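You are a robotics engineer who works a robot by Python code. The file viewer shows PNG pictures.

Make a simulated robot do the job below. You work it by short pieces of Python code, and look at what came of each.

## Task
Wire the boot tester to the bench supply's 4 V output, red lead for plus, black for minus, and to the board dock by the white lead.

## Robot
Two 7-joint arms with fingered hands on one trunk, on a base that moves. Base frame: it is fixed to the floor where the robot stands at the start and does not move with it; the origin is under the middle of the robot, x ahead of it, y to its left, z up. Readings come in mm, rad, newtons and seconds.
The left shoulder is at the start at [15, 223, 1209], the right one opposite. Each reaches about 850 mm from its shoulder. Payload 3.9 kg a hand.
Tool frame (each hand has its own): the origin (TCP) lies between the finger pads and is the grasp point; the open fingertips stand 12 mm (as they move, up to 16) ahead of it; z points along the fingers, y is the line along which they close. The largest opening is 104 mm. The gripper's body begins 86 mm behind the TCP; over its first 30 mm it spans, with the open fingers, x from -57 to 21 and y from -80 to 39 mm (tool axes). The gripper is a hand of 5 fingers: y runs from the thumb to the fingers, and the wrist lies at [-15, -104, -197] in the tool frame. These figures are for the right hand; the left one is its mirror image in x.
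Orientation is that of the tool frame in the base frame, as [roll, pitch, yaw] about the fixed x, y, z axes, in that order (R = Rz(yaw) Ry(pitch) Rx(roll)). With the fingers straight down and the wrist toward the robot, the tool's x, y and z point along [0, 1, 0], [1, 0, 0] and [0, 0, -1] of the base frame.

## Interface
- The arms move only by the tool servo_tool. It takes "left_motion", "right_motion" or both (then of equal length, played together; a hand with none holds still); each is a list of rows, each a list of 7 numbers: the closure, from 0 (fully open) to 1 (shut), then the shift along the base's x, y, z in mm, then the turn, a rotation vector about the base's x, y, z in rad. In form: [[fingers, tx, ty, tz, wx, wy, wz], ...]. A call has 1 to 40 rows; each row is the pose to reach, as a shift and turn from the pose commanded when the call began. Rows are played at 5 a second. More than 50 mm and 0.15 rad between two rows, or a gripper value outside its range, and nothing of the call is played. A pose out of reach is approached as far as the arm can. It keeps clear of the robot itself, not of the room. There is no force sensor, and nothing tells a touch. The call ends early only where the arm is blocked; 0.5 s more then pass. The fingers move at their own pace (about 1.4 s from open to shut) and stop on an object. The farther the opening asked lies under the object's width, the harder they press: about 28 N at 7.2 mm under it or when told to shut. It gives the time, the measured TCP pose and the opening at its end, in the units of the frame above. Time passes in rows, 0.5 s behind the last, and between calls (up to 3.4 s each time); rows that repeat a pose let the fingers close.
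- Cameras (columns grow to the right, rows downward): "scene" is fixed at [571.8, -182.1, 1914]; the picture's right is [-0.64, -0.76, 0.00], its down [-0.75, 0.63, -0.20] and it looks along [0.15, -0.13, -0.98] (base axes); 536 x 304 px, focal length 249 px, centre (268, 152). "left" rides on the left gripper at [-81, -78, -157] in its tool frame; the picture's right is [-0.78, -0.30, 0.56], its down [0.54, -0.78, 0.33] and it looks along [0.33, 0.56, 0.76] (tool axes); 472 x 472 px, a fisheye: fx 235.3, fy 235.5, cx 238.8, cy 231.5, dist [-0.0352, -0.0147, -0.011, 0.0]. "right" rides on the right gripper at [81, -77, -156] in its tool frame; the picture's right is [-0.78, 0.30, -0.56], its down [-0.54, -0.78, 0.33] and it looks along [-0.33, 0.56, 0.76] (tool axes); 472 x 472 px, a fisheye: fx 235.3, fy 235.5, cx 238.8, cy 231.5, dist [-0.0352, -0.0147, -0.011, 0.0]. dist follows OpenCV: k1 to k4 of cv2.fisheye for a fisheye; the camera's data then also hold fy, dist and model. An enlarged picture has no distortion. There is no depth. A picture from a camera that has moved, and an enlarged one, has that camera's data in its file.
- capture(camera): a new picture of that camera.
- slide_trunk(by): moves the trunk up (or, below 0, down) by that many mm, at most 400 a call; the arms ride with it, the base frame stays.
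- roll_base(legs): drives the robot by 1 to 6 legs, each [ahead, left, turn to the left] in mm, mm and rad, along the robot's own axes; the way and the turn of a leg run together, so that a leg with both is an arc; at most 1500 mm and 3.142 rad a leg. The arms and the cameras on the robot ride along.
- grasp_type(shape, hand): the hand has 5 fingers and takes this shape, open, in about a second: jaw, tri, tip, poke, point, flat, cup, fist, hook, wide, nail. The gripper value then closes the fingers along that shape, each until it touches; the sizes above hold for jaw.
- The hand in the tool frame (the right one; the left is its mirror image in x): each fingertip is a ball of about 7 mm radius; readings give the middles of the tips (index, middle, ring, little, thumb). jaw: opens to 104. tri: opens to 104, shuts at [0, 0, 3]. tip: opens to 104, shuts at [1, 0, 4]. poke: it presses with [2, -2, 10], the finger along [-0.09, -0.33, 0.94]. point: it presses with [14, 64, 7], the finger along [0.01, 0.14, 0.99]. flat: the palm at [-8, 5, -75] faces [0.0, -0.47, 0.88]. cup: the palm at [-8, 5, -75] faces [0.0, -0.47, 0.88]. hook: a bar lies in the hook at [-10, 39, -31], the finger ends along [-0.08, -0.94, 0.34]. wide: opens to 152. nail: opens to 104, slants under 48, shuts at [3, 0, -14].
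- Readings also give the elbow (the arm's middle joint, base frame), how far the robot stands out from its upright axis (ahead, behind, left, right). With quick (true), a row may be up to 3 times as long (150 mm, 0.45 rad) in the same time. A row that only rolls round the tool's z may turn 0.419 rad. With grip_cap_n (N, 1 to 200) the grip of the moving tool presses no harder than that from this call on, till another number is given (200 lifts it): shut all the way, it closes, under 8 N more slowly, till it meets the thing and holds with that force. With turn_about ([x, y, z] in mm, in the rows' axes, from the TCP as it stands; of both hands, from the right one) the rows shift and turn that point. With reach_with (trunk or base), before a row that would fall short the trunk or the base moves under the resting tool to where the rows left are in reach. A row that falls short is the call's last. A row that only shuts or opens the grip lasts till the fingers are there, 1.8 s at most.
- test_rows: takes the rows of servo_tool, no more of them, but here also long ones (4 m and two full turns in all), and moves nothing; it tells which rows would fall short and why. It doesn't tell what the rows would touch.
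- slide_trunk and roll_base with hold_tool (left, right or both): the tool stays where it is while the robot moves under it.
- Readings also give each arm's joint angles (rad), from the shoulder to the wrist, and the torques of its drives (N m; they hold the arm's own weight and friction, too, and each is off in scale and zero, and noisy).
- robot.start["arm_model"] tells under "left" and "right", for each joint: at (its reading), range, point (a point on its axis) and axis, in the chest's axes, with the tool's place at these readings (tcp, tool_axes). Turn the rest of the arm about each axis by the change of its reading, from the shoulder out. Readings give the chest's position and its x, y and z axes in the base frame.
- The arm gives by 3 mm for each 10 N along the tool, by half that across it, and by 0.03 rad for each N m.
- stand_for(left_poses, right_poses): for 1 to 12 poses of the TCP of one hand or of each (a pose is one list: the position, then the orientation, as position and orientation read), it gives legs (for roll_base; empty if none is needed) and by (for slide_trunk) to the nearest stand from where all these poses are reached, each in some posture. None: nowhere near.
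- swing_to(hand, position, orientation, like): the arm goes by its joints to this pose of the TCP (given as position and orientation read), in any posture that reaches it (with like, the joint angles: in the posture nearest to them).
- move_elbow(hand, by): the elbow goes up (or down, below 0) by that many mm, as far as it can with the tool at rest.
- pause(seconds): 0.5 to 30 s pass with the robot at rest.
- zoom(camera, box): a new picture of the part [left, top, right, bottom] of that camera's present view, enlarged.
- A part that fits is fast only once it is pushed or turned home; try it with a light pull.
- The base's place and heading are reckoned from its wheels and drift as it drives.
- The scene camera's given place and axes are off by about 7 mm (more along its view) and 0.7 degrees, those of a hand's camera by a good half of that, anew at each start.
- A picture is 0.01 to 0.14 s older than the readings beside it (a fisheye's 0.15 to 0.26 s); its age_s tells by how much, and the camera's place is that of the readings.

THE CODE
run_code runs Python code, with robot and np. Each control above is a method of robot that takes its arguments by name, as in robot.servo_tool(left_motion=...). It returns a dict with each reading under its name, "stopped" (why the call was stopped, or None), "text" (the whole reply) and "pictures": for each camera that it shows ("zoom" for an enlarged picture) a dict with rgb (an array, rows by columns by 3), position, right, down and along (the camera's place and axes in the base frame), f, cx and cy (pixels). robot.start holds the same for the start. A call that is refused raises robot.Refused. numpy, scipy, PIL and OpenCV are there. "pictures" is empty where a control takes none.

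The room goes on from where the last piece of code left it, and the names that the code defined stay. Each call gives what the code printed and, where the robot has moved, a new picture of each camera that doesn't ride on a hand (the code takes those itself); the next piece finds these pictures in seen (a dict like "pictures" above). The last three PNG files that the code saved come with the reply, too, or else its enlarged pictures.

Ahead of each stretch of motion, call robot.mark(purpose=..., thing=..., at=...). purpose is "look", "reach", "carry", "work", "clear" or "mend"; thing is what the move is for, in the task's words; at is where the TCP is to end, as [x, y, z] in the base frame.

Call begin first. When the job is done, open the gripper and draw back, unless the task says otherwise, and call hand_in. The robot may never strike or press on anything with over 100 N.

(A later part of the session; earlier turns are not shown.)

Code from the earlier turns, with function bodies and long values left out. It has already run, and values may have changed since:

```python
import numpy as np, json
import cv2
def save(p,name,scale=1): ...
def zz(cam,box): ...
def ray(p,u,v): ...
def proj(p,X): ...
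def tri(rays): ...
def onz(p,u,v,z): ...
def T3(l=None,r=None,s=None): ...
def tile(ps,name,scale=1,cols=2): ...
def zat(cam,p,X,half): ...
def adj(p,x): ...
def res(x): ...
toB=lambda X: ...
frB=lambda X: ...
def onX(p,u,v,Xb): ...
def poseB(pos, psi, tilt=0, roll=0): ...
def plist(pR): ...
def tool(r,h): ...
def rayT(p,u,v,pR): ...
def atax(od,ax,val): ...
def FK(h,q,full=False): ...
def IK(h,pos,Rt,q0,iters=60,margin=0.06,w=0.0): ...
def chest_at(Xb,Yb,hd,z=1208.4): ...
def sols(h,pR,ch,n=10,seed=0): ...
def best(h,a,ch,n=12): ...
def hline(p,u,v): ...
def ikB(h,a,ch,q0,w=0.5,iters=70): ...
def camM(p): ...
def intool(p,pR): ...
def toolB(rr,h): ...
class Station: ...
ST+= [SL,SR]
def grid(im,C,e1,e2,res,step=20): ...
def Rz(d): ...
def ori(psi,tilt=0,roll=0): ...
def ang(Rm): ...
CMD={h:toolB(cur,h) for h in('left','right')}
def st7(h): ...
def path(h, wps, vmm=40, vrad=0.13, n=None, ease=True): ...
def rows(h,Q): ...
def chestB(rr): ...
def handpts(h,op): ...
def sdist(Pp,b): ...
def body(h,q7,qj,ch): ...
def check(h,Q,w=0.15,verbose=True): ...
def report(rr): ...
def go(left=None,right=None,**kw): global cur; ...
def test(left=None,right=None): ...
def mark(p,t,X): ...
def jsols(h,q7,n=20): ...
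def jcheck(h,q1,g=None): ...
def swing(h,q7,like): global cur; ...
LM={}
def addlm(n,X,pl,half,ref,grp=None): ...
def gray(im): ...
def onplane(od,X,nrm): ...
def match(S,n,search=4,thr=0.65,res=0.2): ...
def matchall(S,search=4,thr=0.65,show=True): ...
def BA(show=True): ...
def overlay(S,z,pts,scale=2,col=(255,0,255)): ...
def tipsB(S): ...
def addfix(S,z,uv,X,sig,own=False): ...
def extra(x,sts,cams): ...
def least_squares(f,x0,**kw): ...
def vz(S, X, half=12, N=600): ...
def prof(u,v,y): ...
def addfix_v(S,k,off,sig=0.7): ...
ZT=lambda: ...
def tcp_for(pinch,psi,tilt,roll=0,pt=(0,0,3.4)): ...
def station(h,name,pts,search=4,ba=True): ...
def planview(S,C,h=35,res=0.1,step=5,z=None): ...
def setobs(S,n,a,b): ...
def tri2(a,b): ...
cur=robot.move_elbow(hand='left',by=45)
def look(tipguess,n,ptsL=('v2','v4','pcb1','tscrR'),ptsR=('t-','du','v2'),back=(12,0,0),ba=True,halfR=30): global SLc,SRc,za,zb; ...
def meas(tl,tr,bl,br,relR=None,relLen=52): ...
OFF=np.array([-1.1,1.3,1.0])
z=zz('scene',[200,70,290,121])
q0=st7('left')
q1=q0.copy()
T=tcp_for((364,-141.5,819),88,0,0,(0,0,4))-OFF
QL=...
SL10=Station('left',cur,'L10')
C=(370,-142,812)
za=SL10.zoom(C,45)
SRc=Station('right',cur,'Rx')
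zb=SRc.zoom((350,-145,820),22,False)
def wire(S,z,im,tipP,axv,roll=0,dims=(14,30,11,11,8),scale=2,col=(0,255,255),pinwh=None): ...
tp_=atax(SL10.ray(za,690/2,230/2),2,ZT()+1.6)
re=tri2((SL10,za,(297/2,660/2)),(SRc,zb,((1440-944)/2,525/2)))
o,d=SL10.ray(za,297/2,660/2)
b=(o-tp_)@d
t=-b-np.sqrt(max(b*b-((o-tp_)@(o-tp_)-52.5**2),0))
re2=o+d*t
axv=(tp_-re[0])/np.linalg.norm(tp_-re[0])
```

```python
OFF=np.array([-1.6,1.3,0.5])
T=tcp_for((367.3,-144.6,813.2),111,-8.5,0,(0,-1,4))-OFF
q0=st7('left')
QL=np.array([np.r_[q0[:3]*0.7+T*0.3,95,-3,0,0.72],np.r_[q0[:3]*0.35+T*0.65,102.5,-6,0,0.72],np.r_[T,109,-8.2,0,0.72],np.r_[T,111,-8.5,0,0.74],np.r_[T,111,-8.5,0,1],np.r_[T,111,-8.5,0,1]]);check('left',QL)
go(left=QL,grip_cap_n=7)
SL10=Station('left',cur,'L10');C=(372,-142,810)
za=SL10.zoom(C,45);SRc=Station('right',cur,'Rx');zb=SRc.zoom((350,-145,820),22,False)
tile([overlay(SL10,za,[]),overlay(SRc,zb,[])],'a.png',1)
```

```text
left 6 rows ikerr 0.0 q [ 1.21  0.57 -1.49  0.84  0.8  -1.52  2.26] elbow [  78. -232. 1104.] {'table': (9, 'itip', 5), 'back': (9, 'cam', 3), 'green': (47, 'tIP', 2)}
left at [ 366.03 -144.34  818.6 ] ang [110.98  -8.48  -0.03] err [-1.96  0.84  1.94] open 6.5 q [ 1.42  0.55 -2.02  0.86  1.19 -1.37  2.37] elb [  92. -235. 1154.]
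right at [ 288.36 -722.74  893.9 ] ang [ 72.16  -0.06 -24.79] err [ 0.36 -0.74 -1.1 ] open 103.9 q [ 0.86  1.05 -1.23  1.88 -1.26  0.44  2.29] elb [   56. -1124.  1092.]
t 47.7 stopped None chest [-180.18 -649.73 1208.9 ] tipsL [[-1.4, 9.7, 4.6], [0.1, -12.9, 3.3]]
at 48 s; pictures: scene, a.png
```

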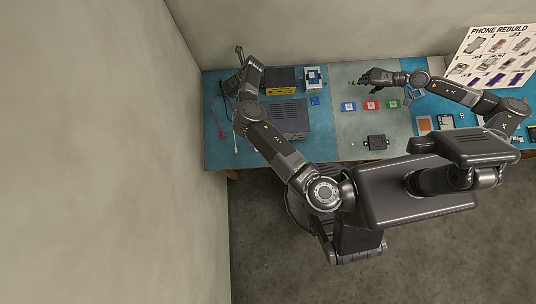

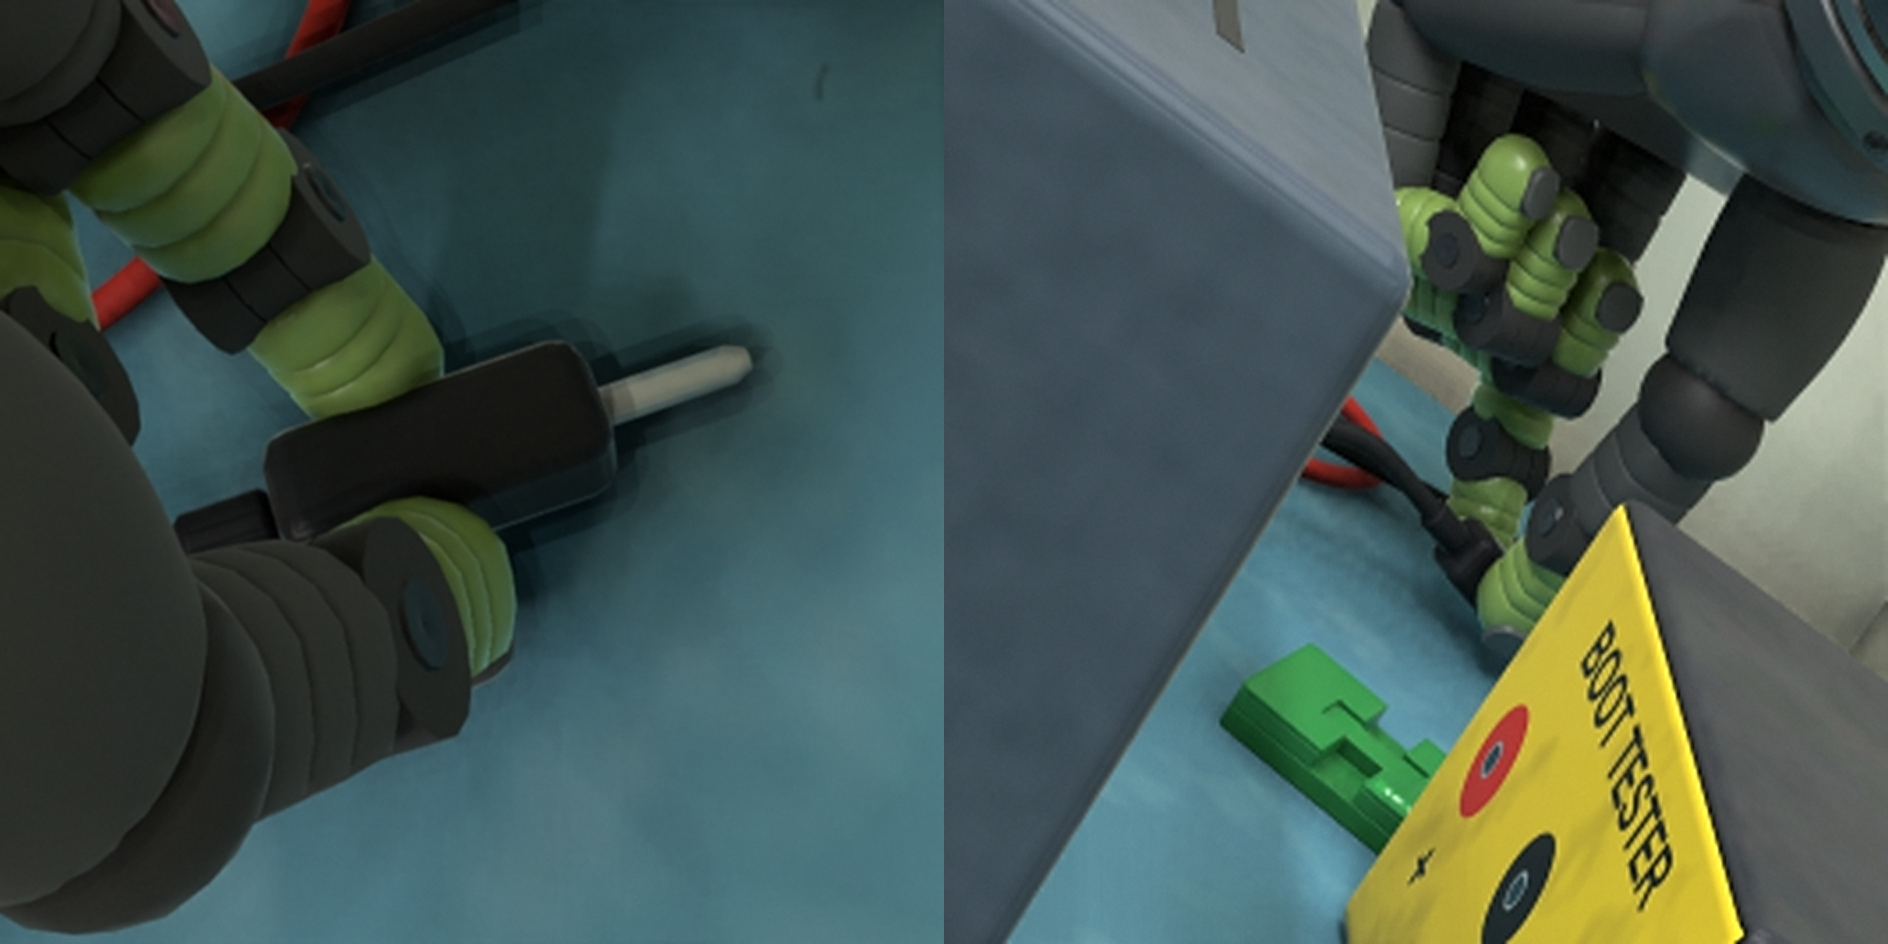

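```python
tp_=atax(SL10.ray(za,748/2,361/2),2,ZT()+1.6);pin=(tp_-SL10.tool[0])@SL10.tool[1]
pv=SL10.tips[[0,4]].mean(0);v=pin-pv;Lp=np.linalg.norm(v);print('pin',pin,'pivot',pv,v,Lp)
Rn=ori(89.4,20,0);w=Rn@v;a0=np.arcsin(-w[2]/Lp);print('start angle',np.degrees(a0),w)
OFF=np.array([-1.6,0.4,1.6])
tipT=np.array([336.5,-369,880.3+1.7])
def arcpose(a): return np.r_[tipT+np.array([-Lp*np.cos(a),0,Lp*np.sin(a)])-Rn@pv-OFF,89.4,20,0,1]
s0=arcpose(a0)
Q1=path('left',[(360,-150,850,108,-6,0,1),(330,-235,912,96,9,0,1),(316,-340,922,90,18,0,1),s0+[0,0,3,0,0,0,0]],vmm=22,vrad=0.09)
Q2=np.array([arcpose(a) for a in np.linspace(a0,np.radians(8.5),8)])
QL=np.vstack([Q1,Q2,Q2[-1]])
check('left',QL);test(QL)
mark('carry','black lead',(312,-367,848))
go(left=QL,grip_cap_n=8)
look(tipT,11)
```

```text
pin [-28.    -0.82  22.9 ] pivot [-0.65 -1.6   3.95] [-27.35   0.78  18.95] 33.2849666049751
start angle 54.69265686254382 [ 19.23   0.57 -27.16]
left 24 rows ikerr 0.0 q [ 1.59  0.31 -2.02  1.19  1.46 -1.82  2.19] elbow [ 137. -303. 1199.] {'table': (18, 'itip', 0), 'supply': (27, 'lPIP', 22), 'tester': (17, 'itip', 22), 'back': (7, 'cam', 14)}
every row is in reach
left fingertips at the last pose, as now bent (base frame): [[909.0, -529.0, 886.0], [910.0, -547.0, 944.0], [898.0, -541.0, 958.0], [890.0, -537.0, 966.0], [895.0, -547.0, 887.0]]
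left at [ 304.77 -366.91  889.4 ] ang [89.67 19.82  0.03] err [-1.17  0.9   0.15] open 3.1 q [ 1.58  0.32 -2.    1.2   1.44 -1.83  2.2 ] elb [ 134. -300. 1200.]
right at [ 289.78 -722.81  893.4 ] ang [ 72.16  -0.06 -24.84] err [ 1.78 -0.81 -1.6 ] open 103.9 q [ 0.85  1.04 -1.23  1.87 -1.25  0.43  2.28] elb [   57. -1118.  1095.]
t 52.7 stopped None chest [-179.77 -649.44 1211.8 ] tipsL [[-1.8, 6.4, 4.0], [-3.5, -11.5, 2.8]]
L11 matched ['v2', 'v4', 'tscrR']
R11 matched ['v1', 'v2', 'v3', 'v4', 'pcb1', 'pcb2', 'tu', 'du', 'dB', 'dK']
cost 79.4
left [-0.23  1.03 -7.86  1.64 -0.13 -4.13]
right [ -0.74   2.93 -11.09   0.33  -4.47   1.75]
scene [-3.05  2.42  0.57  5.86  1.46 17.12]
L11 [-0.31  0.07 -0.47 -0.03  0.16  0.99] {} 3
R11 [-0.29 -0.27 -0.57  0.15 -0.77 -0.8 ] {'v2': 0.3} 10
{'t+': [327.8, -326.2, 841.7], 't-': [327.3, -368.1, 841.7], 'tu': [326.5, -415.0, 841.7], 'du': [325.1, -527.8, 841.5], '4+': [103.5, -402.9, 833.5], '4-': [103.2, -445.3, 833.5], 'v1': [231.3, -303.5, 924.6], 'v2': [230.3, -443.2, 924.6], 'scA': [406.1, -217.3, 798.5], 'chip': [368.6, -596.1, 799.9], 'tscrL': [379.5, -290.7, 804.5]}
at 53 s; pictures: scene, a.png
```

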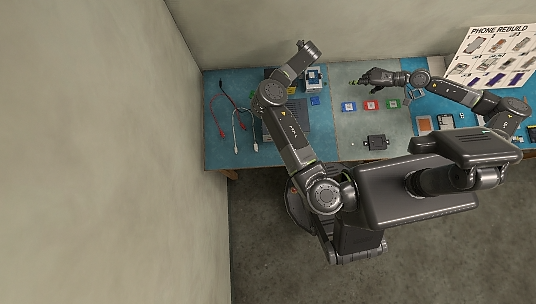

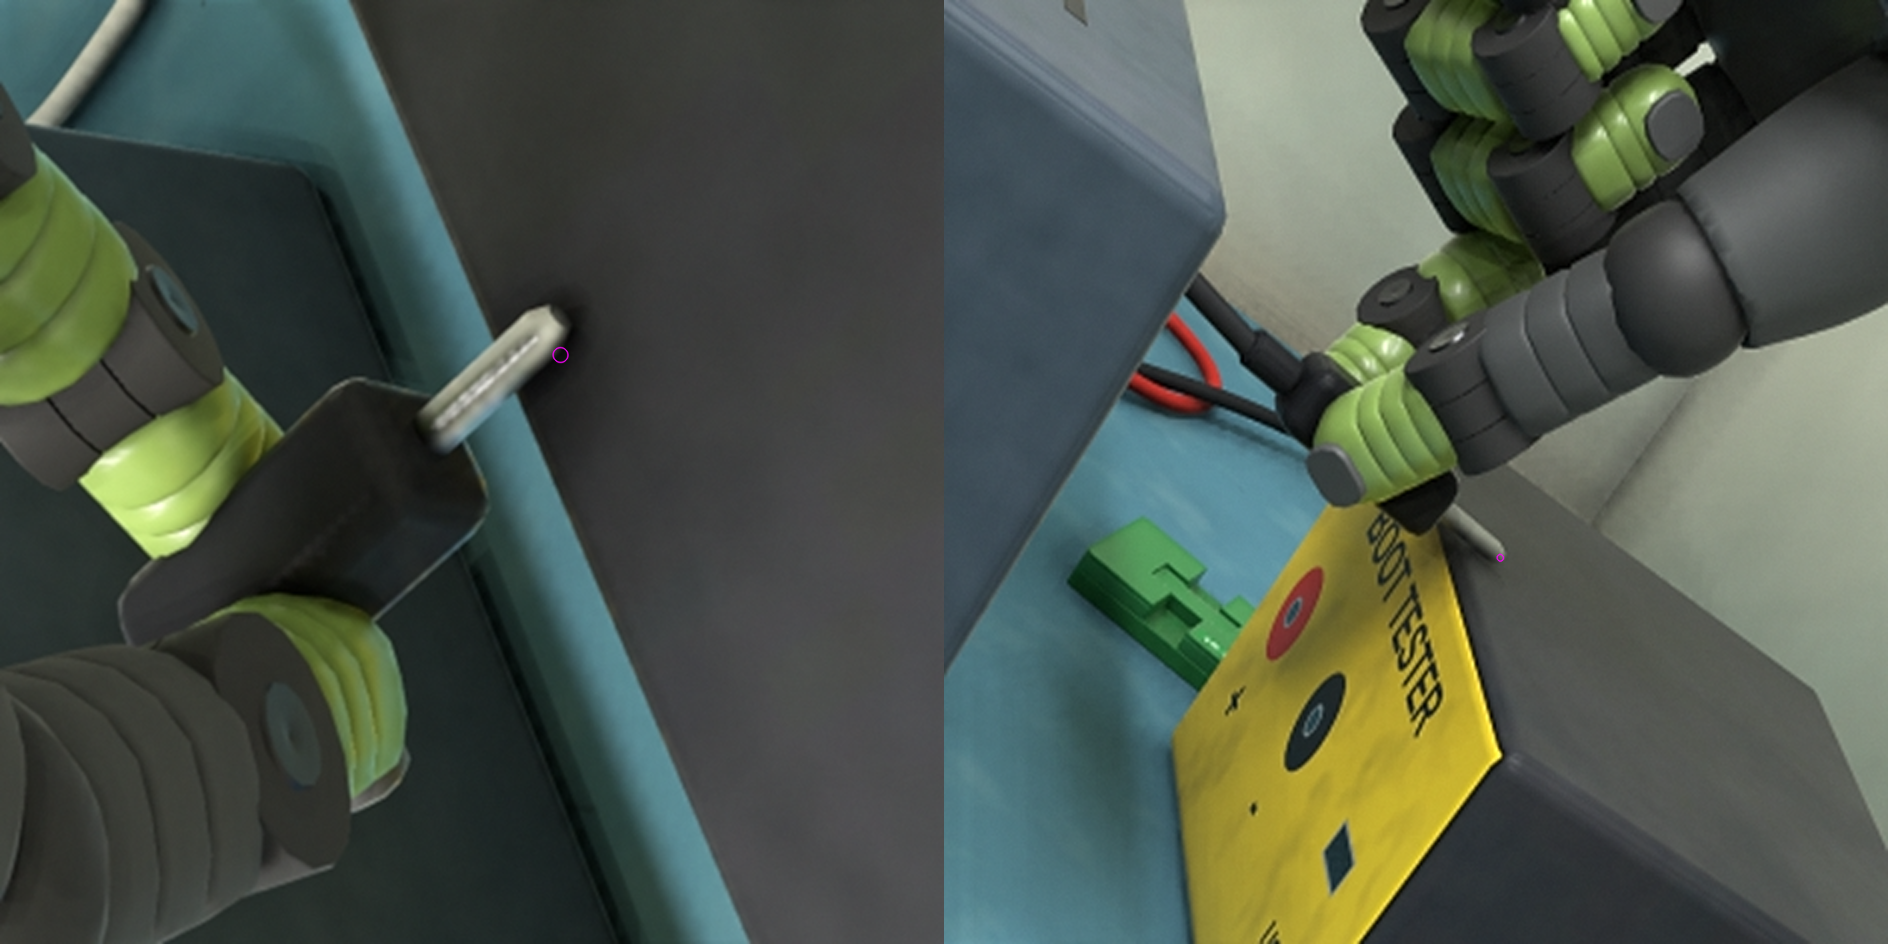

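```python
tipW,pin,ax=meas((561,318),(1501,550),(432,433),(1445,507),(1251,345))
q0=st7('left');dx=323.5-tipW[0]
QL=np.array([q0+[-2,0,1.5,0,0,0,0],q0+[dx*0.55,0,2,0,0,0,0],q0+[dx*0.9,0,1,0,0,0,0],q0+[dx,0,-1,0,0,0,0],q0+[dx,0,-1,0,0,0,0]])
go(left=QL)
look(tipW+[dx,0,-1],12)
```

```text
tip (array([ 337.2 , -366.38,  881.96]), [0.5, 0.5]) len 12.7 yaw 6.1 pitch -6.5
  long: len 52.4 pitch -5.8
  in tool [-33.03   0.72  -4.  ] [-0.96  0.11 -0.24] gamma 14.0
left at [ 291.28 -368.65  889.9 ] ang [89.56 19.71  0.03] err [-0.96 -0.84  1.65] open 3.1 q [ 1.58  0.35 -2.    1.28  1.44 -1.83  2.25] elb [ 127. -287. 1201.]
right at [ 289.82 -723.03  893.4 ] ang [ 72.16  -0.06 -24.84] err [ 1.82 -1.03 -1.6 ] open 103.9 q [ 0.85  1.04 -1.23  1.87 -1.25  0.43  2.28] elb [   57. -1118.  1095.]
t 53.8 stopped None chest [-179.57 -649.54 1211.8 ] tipsL [[-1.8, 6.4, 4.0], [-3.5, -11.5, 2.8]]
L12 matched ['v2', 'v4', 'tscrR']
R12 matched ['v1', 'v2', 'v3', 'v4', 'pcb1', 'pcb2', 'tu', 'tR', 'du', 'dB', 'dK']
cost 86.5
left [-0.22  0.93 -7.93  1.41 -0.27 -3.82]
right [ -0.8    2.76 -11.24   0.03  -4.43   1.42]
scene [-3.11  2.39  0.33  5.79  1.49 17.14]
L12 [-0.25 -0.74 -0.71  0.21 -0.17  0.08] {} 3
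R12 [-0.22 -0.27 -0.36  0.15 -0.7  -0.56] {} 11
{'t+': [327.9, -326.2, 841.7], 't-': [327.3, -368.1, 841.7], 'tu': [326.5, -415.0, 841.7], 'du': [325.1, -527.8, 841.5], '4+': [103.5, -402.9, 833.5], '4-': [103.1, -445.3, 833.5], 'v1': [231.3, -303.5, 924.6], 'v2': [230.3, -443.2, 924.5], 'scA': [406.0, -217.3, 798.5], 'chip': [368.5, -596.2, 799.9], 'tscrL': [379.5, -290.7, 804.6]}
at 54 s; pictures: scene, a.png
```

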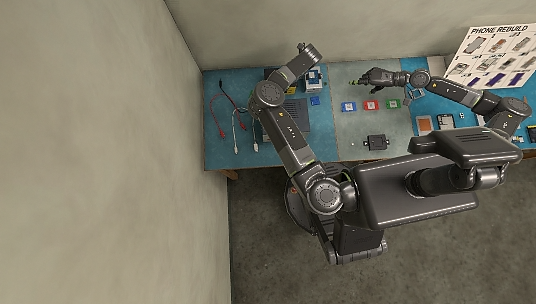

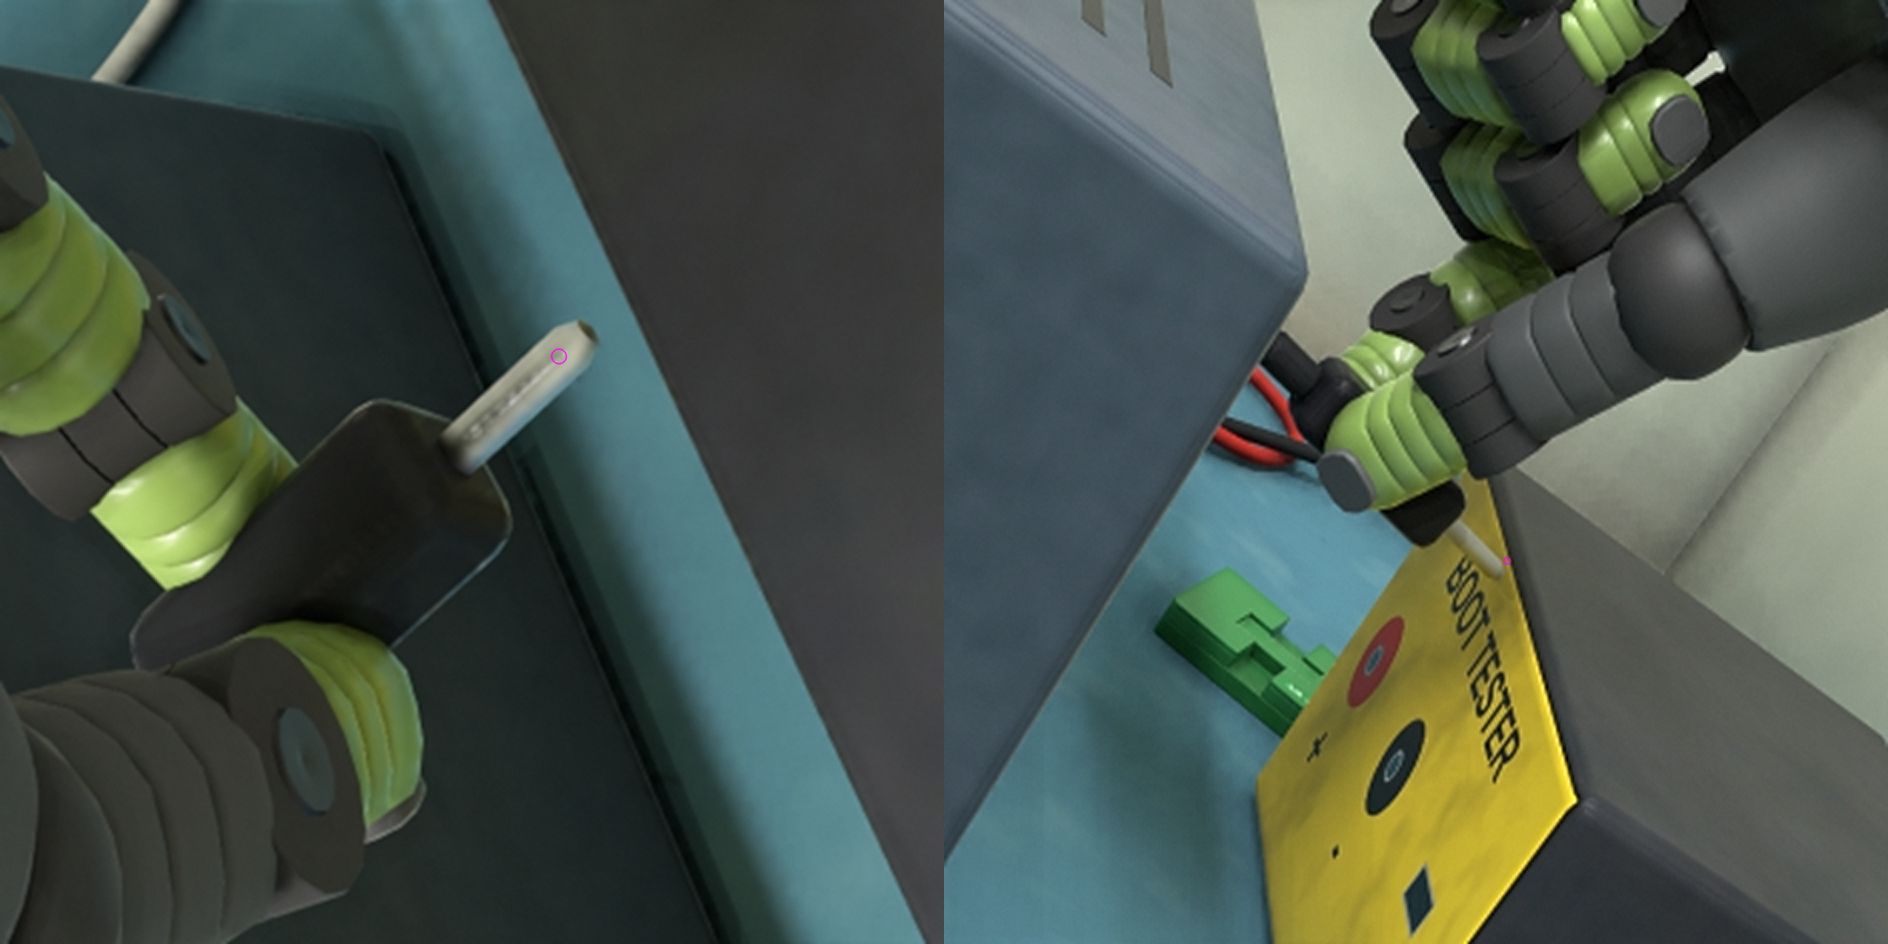

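```python
tipW,pin,ax=meas((588,333),(1502,574),(455,455),(1453,527),(1275,345))
def aim(target,psi,tilt,roll=0,g=1):
    # commanded pose that puts the pin tip on target, given the last measured tip
    p,Rm=CMD['left'];bias=tipW-(p+Rm@pin)
    return np.r_[np.array(target)-bias-ori(psi,tilt,roll)@pin,psi,tilt,roll,g]
sk=LM['t-']['X'];nx=np.array([np.cos(np.radians(-0.8)),np.sin(np.radians(-0.8)),0])
e=aim(sk-2.8*nx+[0,-0.5,0],85,18.5)
m=aim(sk-3.2*nx+[0,-0.5,22],86.5,19.5)
QL=path('left',[m,e],vmm=9,vrad=0.04);QL=np.vstack([QL,QL[-1]]);check('left',QL)
v=ori(85,18.5)@ax;print('yaw/pitch at entry',np.degrees(np.arctan2(v[1],v[0])),np.degrees(np.arcsin(v[2])))
go(left=QL)
def lookR(n,sock,half=16,ptsR=('t-','du','v2'),extra=[]):
    global SRc,zb,SLc,za
    SRc=station('right','R%s'%n,list(ptsR),3,False);BA(False)
    zb=SRc.zoom(LM[sock]['X']-[8,0,-3],half,False);zc=SRc.zoom(LM[sock]['X']-[25,0,-25],39,False)
    SLc=Station('left',cur,'Ly');p,Rm=SLc.tool;pred=p+Rm@pin;print('pred tip',pred,'rel socket',pred-LM[sock]['X'])
    tile([overlay(SRc,zc,[]),overlay(SRc,zb,[np.r_[pred,0.3]]+extra)],'a.png',1)
lookR(13,'t-')
```

```text
tip (array([ 324.59, -364.87,  878.31]), [0.0, 0.0]) len 12.7 yaw 11.0 pitch -13.1
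  long: len 53.5 pitch -12.2
  in tool [-35.24   4.04  -0.32] [-0.97  0.19 -0.12] gamma 7.5
left 8 rows ikerr 0.0 q [ 1.49  0.35 -1.98  1.28  1.32 -1.78  2.23] elbow [ 131. -291. 1173.] {'table': (43, 'itip', 7), 'supply': (4, 'lPIP', 7), 'tester': (9, 'iPIP', 7), 'back': (36, 'cam', 0)}
yaw/pitch at entry 6.362017759082433 -11.004823673462957
left at [ 290.72 -368.57  851.8 ] ang [84.92 18.39 -0.14] err [-0.97  0.39  1.06] open 3.4 q [ 1.53  0.34 -2.04  1.3   1.37 -1.74  2.25] elb [ 133. -293. 1184.]
right at [ 289.64 -722.79  893.6 ] ang [ 72.16  -0.06 -24.84] err [ 1.64 -0.79 -1.4 ] open 103.9 q [ 0.85  1.04 -1.23  1.87 -1.25  0.43  2.28] elb [   57. -1118.  1095.]
t 55.9 stopped None chest [-179.99 -649.47 1211.8 ] tipsL [[-1.8, 6.4, 4.0], [0.7, -10.7, 3.8]]
R13 matched ['v1', 'v2', 'v3', 'v4', 'pcb1', 'pcb2', 'tu', 'tR', 'du', 'dB', 'dK']
pred tip [ 324.49 -367.49  840.99] rel socket [-2.87  0.65 -0.67]
at 56 s; pictures: scene, a.png
```

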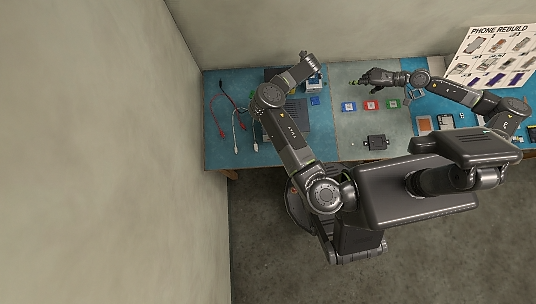

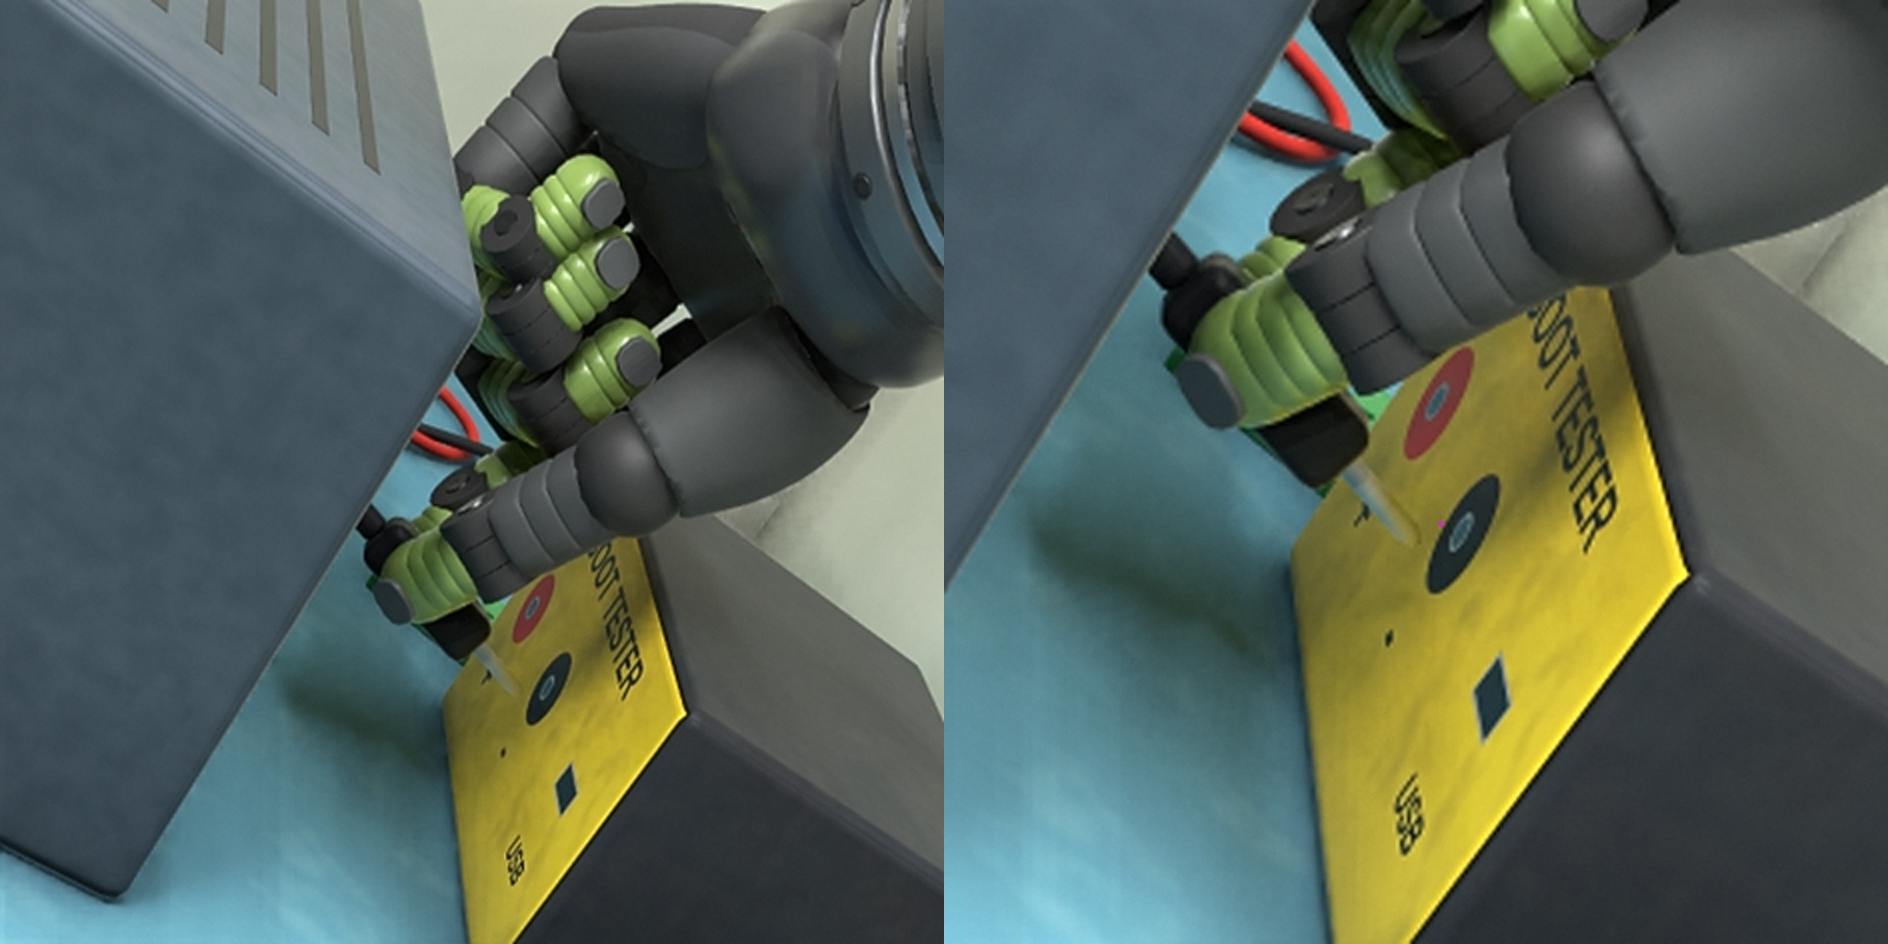

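```python
za=SLc.zoom(SLc.tool[0]+[-5,0,0],39,False)
p,Rm=SLc.tool
tile([wire(SLc,za,overlay(SLc,za,[]),p+Rm@pin,Rm@ax,dims=(14,30,10,10,8)),wire(SRc,zb,overlay(SRc,zb,[]),p+Rm@pin,Rm@ax,dims=(14,30,10,10,8))],'a.png',1)
save(SLc.base,'b.png',2)
z=zz('scene',[200,70,290,121]);save(z,'c.png',2)
```

```text
at 56 s; pictures: a.png, b.png, c.png
```

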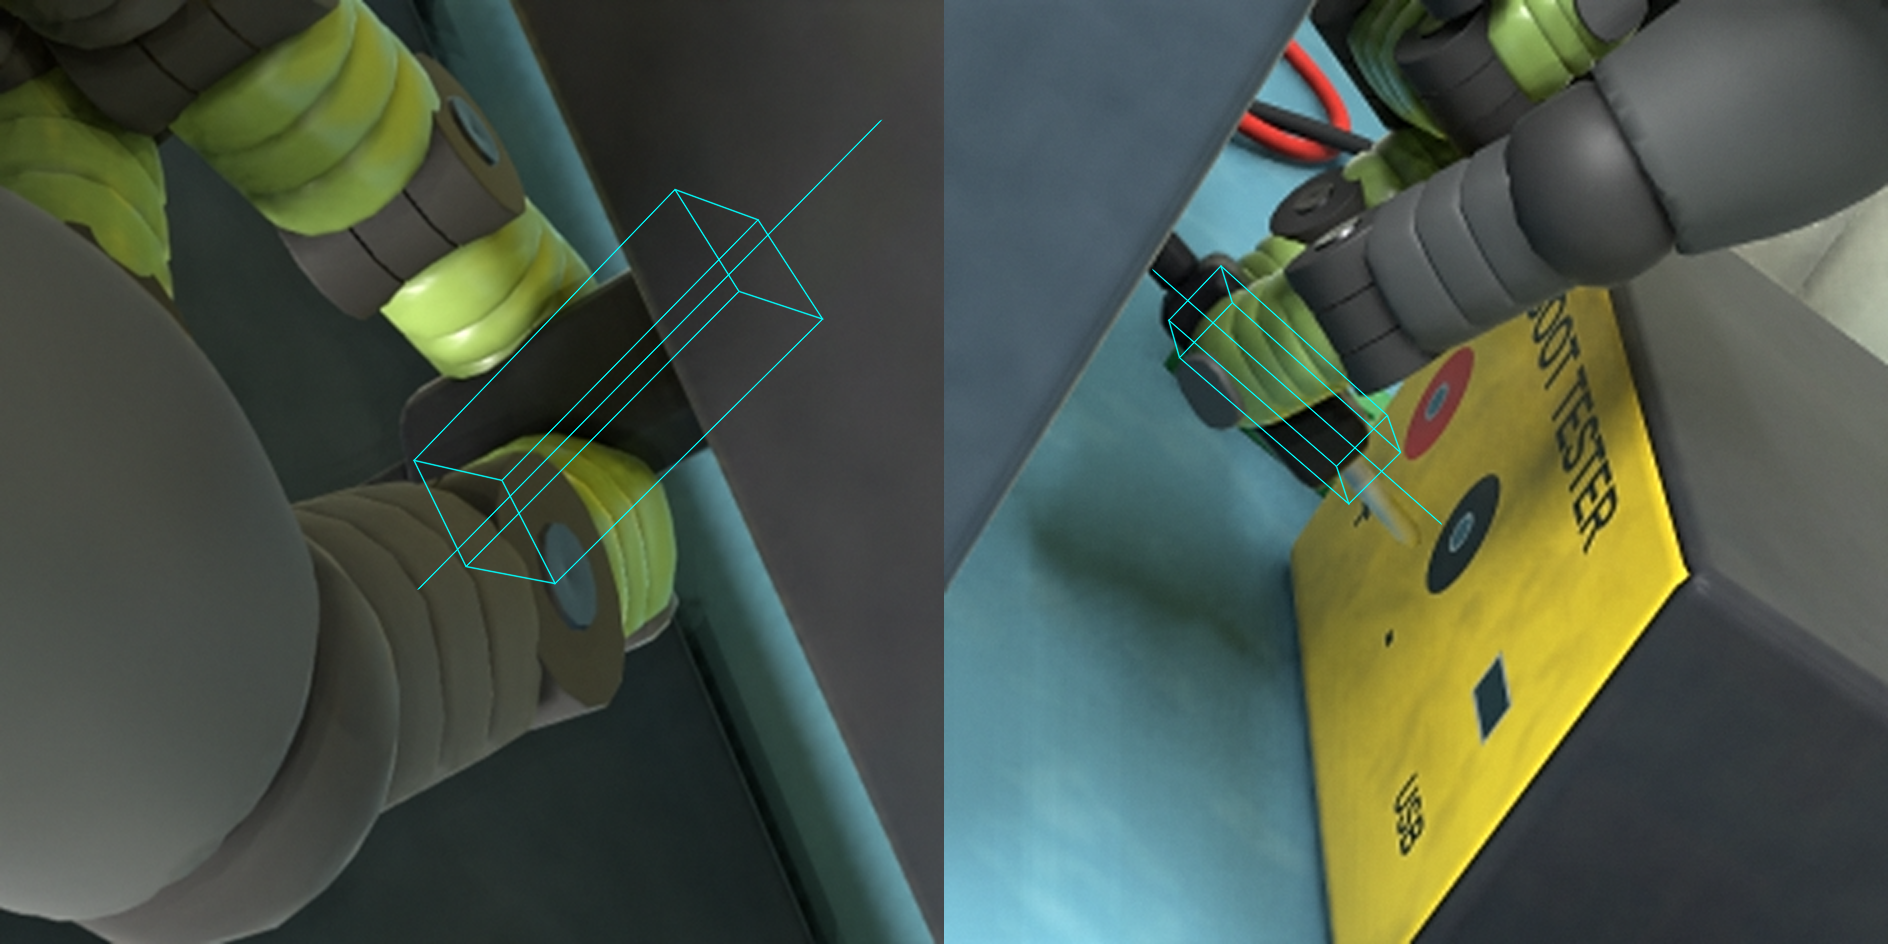

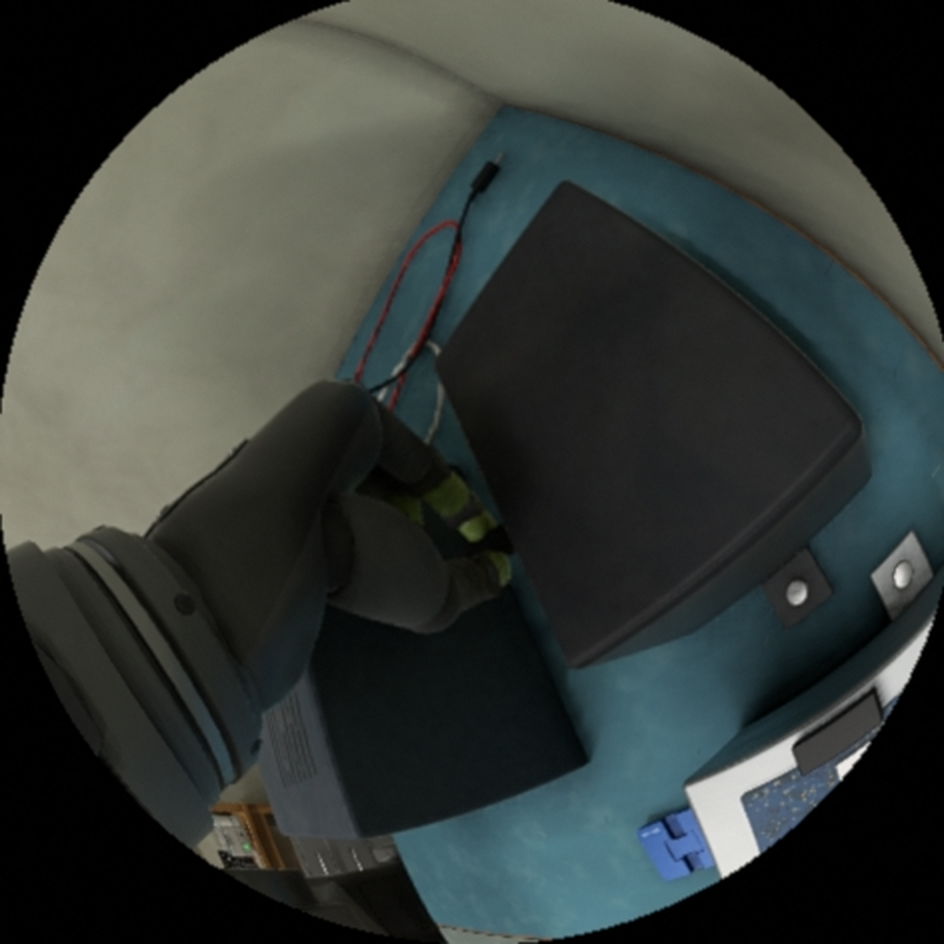

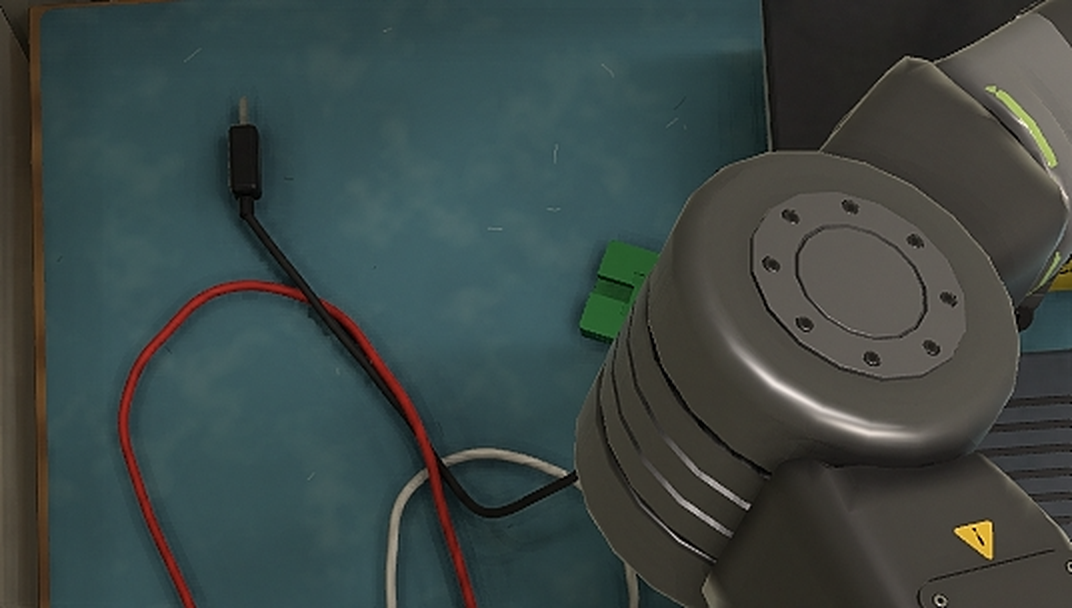

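```python
def planeN(S,z,a,b,off=(0,0)):
    d1=S.ray(z,*((np.array(a)-off)/2))[1];d2=S.ray(z,*((np.array(b)-off)/2))[1];n=np.cross(d1,d2);return n/np.linalg.norm(n)
def fitplug(e1,e2,tipR,rearR):
    # e1: two points on one body edge in the left view; e2: one point on the opposite edge; right view: tip and a rear point on the axis
    oL=SLc.pose()[0];oR=SRc.pose()[0];n1=planeN(SLc,za,*e1);nR=planeN(SRc,zb,tipR,rearR,(944,0))
    d2=SLc.ray(za,*(np.array(e2)/2))[1];nm=n1
    for k in range(4):
        axv=np.cross(nm,nR);axv/=np.linalg.norm(axv);axv*=np.sign(axv[0])
        if k==0: a1=axv
        n2=np.cross(d2,axv);n2/=np.linalg.norm(n2);n2*=np.sign(n2@n1)
        a1=np.cross(n1,nR) if k==0 else a1
        # the axis is parallel to edge 1, so it lies in that edge's plane
        axv=np.cross(n1,nR);axv/=np.linalg.norm(axv);axv*=np.sign(axv[0]);n2=np.cross(d2,axv);n2/=np.linalg.norm(n2);n2*=np.sign(n2@n1)
        nm=(n1+n2)/np.linalg.norm(n1+n2)
    t=onplane(SRc.ray(zb,*((np.array(tipR)-[944,0])/2)),oL,nm)
    print('tip',t,'yaw',round(np.degrees(np.arctan2(axv[1],axv[0])),1),'pitch',round(np.degrees(np.arcsin(axv[2])),1))
    return t,(t-SLc.tool[0])@SLc.tool[1],axv@SLc.tool[1]
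SLc.cover([LM[n]['X'] for n in('tscrR','dscrL','v2','v4','blue')]);ST.append(SLc);matchall(SLc,3,0.6);BA(2)
tipW,pin,ax=fitplug(((425,391),(630,270)),(700,455),(1413,541),(1165,252))
print(tipW-LM['t-']['X'],pin,ax)
def showfit(name='a.png',dims=(14,30,10,10,8),pinwh=None,roll=0):
    p,Rm=SLc.tool
    tile([wire(SLc,za,overlay(SLc,za,[]),p+Rm@pin,Rm@ax,roll,dims=dims,pinwh=pinwh),wire(SRc,zb,overlay(SRc,zb,[]),p+Rm@pin,Rm@ax,roll,dims=dims,pinwh=pinwh)],name,1)
showfit()
```

```text
Ly [('v2', -0.6, -2.4, 0.96), ('v4', 'x', 0.78), ('tscrR', -0.5, -0.7, 0.75)]
cost 90.4
left [-0.25  1.   -8.05  1.76 -0.32 -3.95]
right [ -0.82   2.66 -11.31  -0.14  -4.39   1.15]
scene [-3.64  2.72  0.43  6.11  1.9  17.24]
R13 [-0.19 -0.2  -0.19  0.21 -0.63 -0.41] {} 11
Ly [-0.31  0.52 -0.31 -0.63 -0.51 -0.15] {} 2
{'t+': [327.9, -326.2, 841.6], 't-': [327.4, -368.1, 841.6], 'tu': [326.6, -414.9, 841.6], 'du': [325.1, -527.8, 841.5], '4+': [103.5, -402.9, 833.5], '4-': [103.2, -445.2, 833.5], 'v1': [231.3, -303.4, 924.6], 'v2': [230.4, -443.1, 924.5], 'scA': [406.1, -217.3, 798.6], 'chip': [368.6, -596.2, 799.9], 'tscrL': [379.5, -290.7, 804.7]}
tip [ 320.41 -374.05  839.07] yaw -7.6 pitch -15.7
[-6.97 -5.94 -2.55] [-32.54  -2.86   2.58] [-1.   -0.04 -0.05]
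at 56 s; pictures: a.png
```

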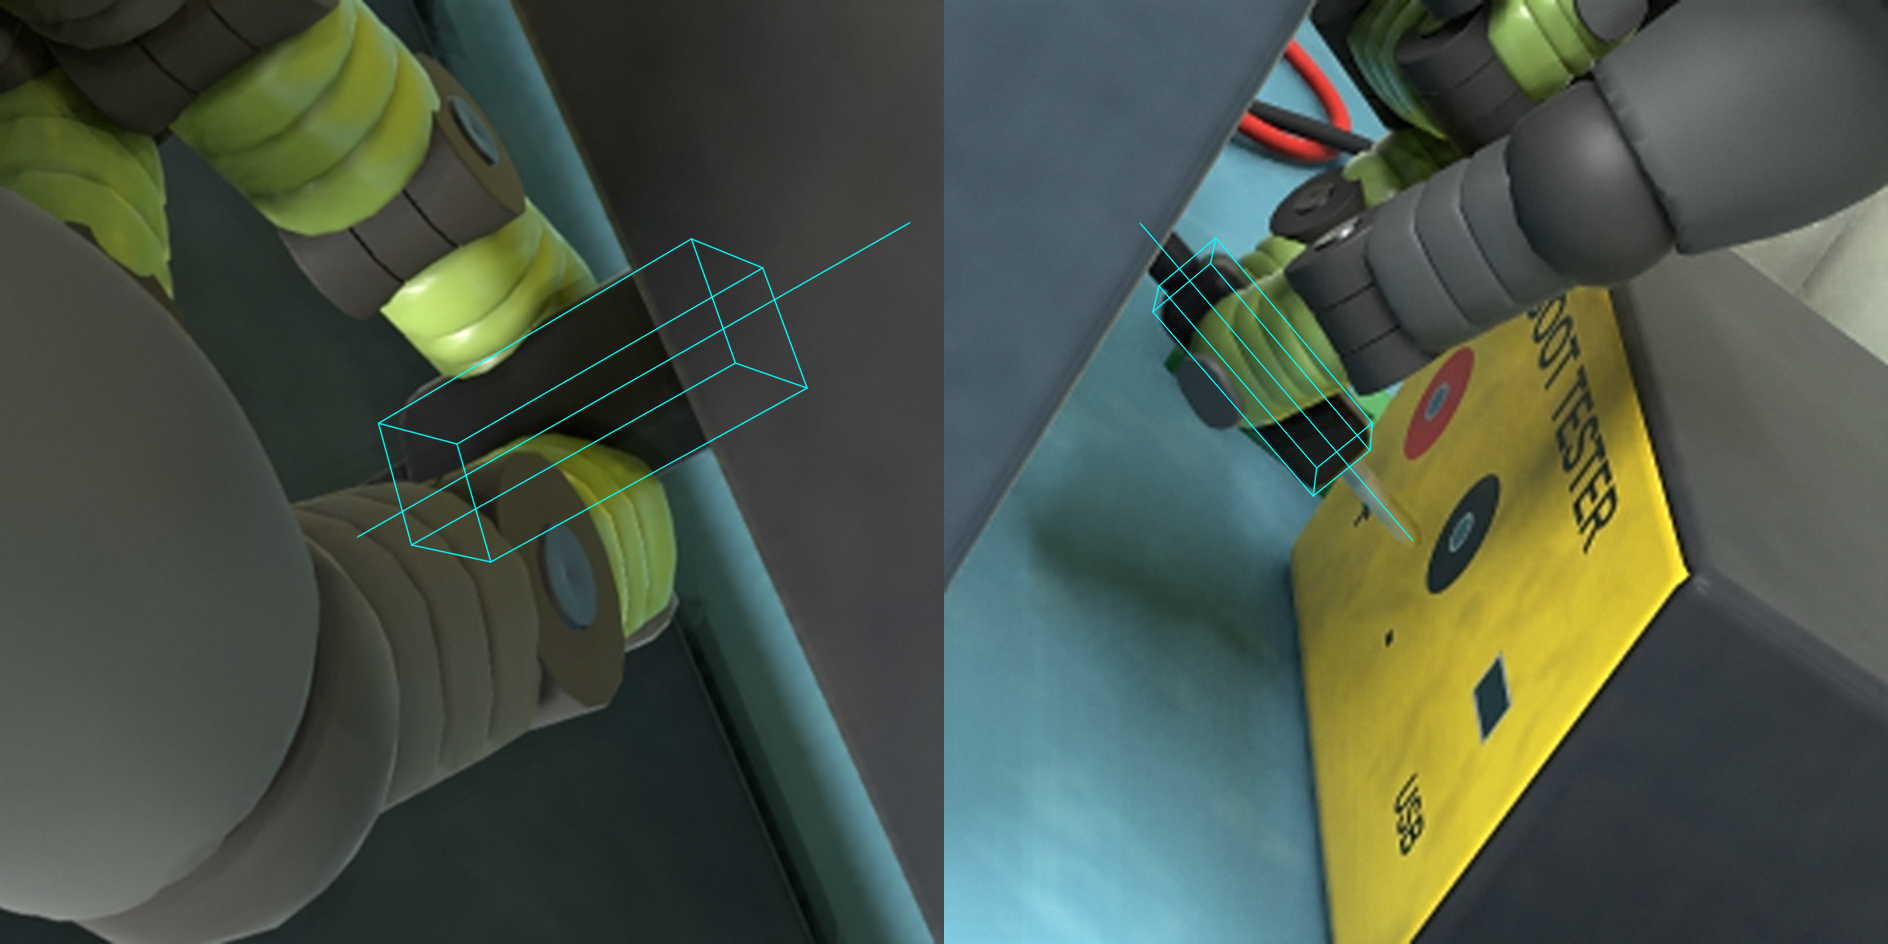

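```python
sk=LM['t-']['X']
e=aim(sk-2.0*nx,90.5,14.8);q0=st7('left')
QL=np.array([q0+(e-q0)*t for t in(.3,.65,.9,1,1)]);check('left',QL)
go(left=QL,grip_cap_n=10)
def look2(n,sock,ptsL=('tscrR','dscrL','v2'),ptsR=('t-','du','v2'),half=16,dims=(14,30,10,10,8),pinwh=None,offL=(-5,0,0)):
    global SLc,SRc,za,zb
    SLc=station('left','L%s'%n,list(ptsL),3,False);SRc=station('right','R%s'%n,list(ptsR),3,False);BA(False)
    X=LM[sock]['X'];za=SLc.zoom(SLc.tool[0]+offL,39,False);zb=SRc.zoom(X-[15,0,-3],half,False)
    p,Rm=SLc.tool;pred=p+Rm@pin;print('pred rel socket',pred-X)
    tile([overlay(SLc,za,[]),overlay(SRc,zb,[np.r_[pred,0.3]])],'a.png',1)
look2(14,'t-')
```

```text
left 5 rows ikerr 0.0 q [ 1.48  0.37 -1.95  1.28  1.32 -1.77  2.33] elbow [ 128. -285. 1172.] {'table': (43, 'itip', 0), 'supply': (2, 'lPIP', 4), 'tester': (9, 'iPIP', 0), 'back': (42, 'cam', 4)}
left at [ 294.1  -365.58  853.6 ] ang [90.34 15.07 -0.25] err [-1.41  0.29  2.28] open 4.0 q [ 1.53  0.36 -2.02  1.29  1.38 -1.74  2.34] elb [ 128. -287. 1181.]
right at [ 289.7  -722.87  893.5 ] ang [ 72.16  -0.06 -24.84] err [ 1.7  -0.87 -1.5 ] open 103.9 q [ 0.85  1.04 -1.23  1.87 -1.25  0.43  2.28] elb [   57. -1118.  1095.]
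t 57.1 stopped None chest [-179.85 -649.5  1211.8 ] tipsL [[-1.8, 6.4, 4.0], [0.7, -10.7, 3.8]]
L14 matched ['v2', 'tscrR']
R14 matched ['v1', 'v2', 'v3', 'v4', 'pcb1', 'pcb2', 't-', 'tu', 'tR', 'du', 'dB', 'dK']
pred rel socket [-2.5  -0.05  0.95]
at 57 s; pictures: scene, a.png
```

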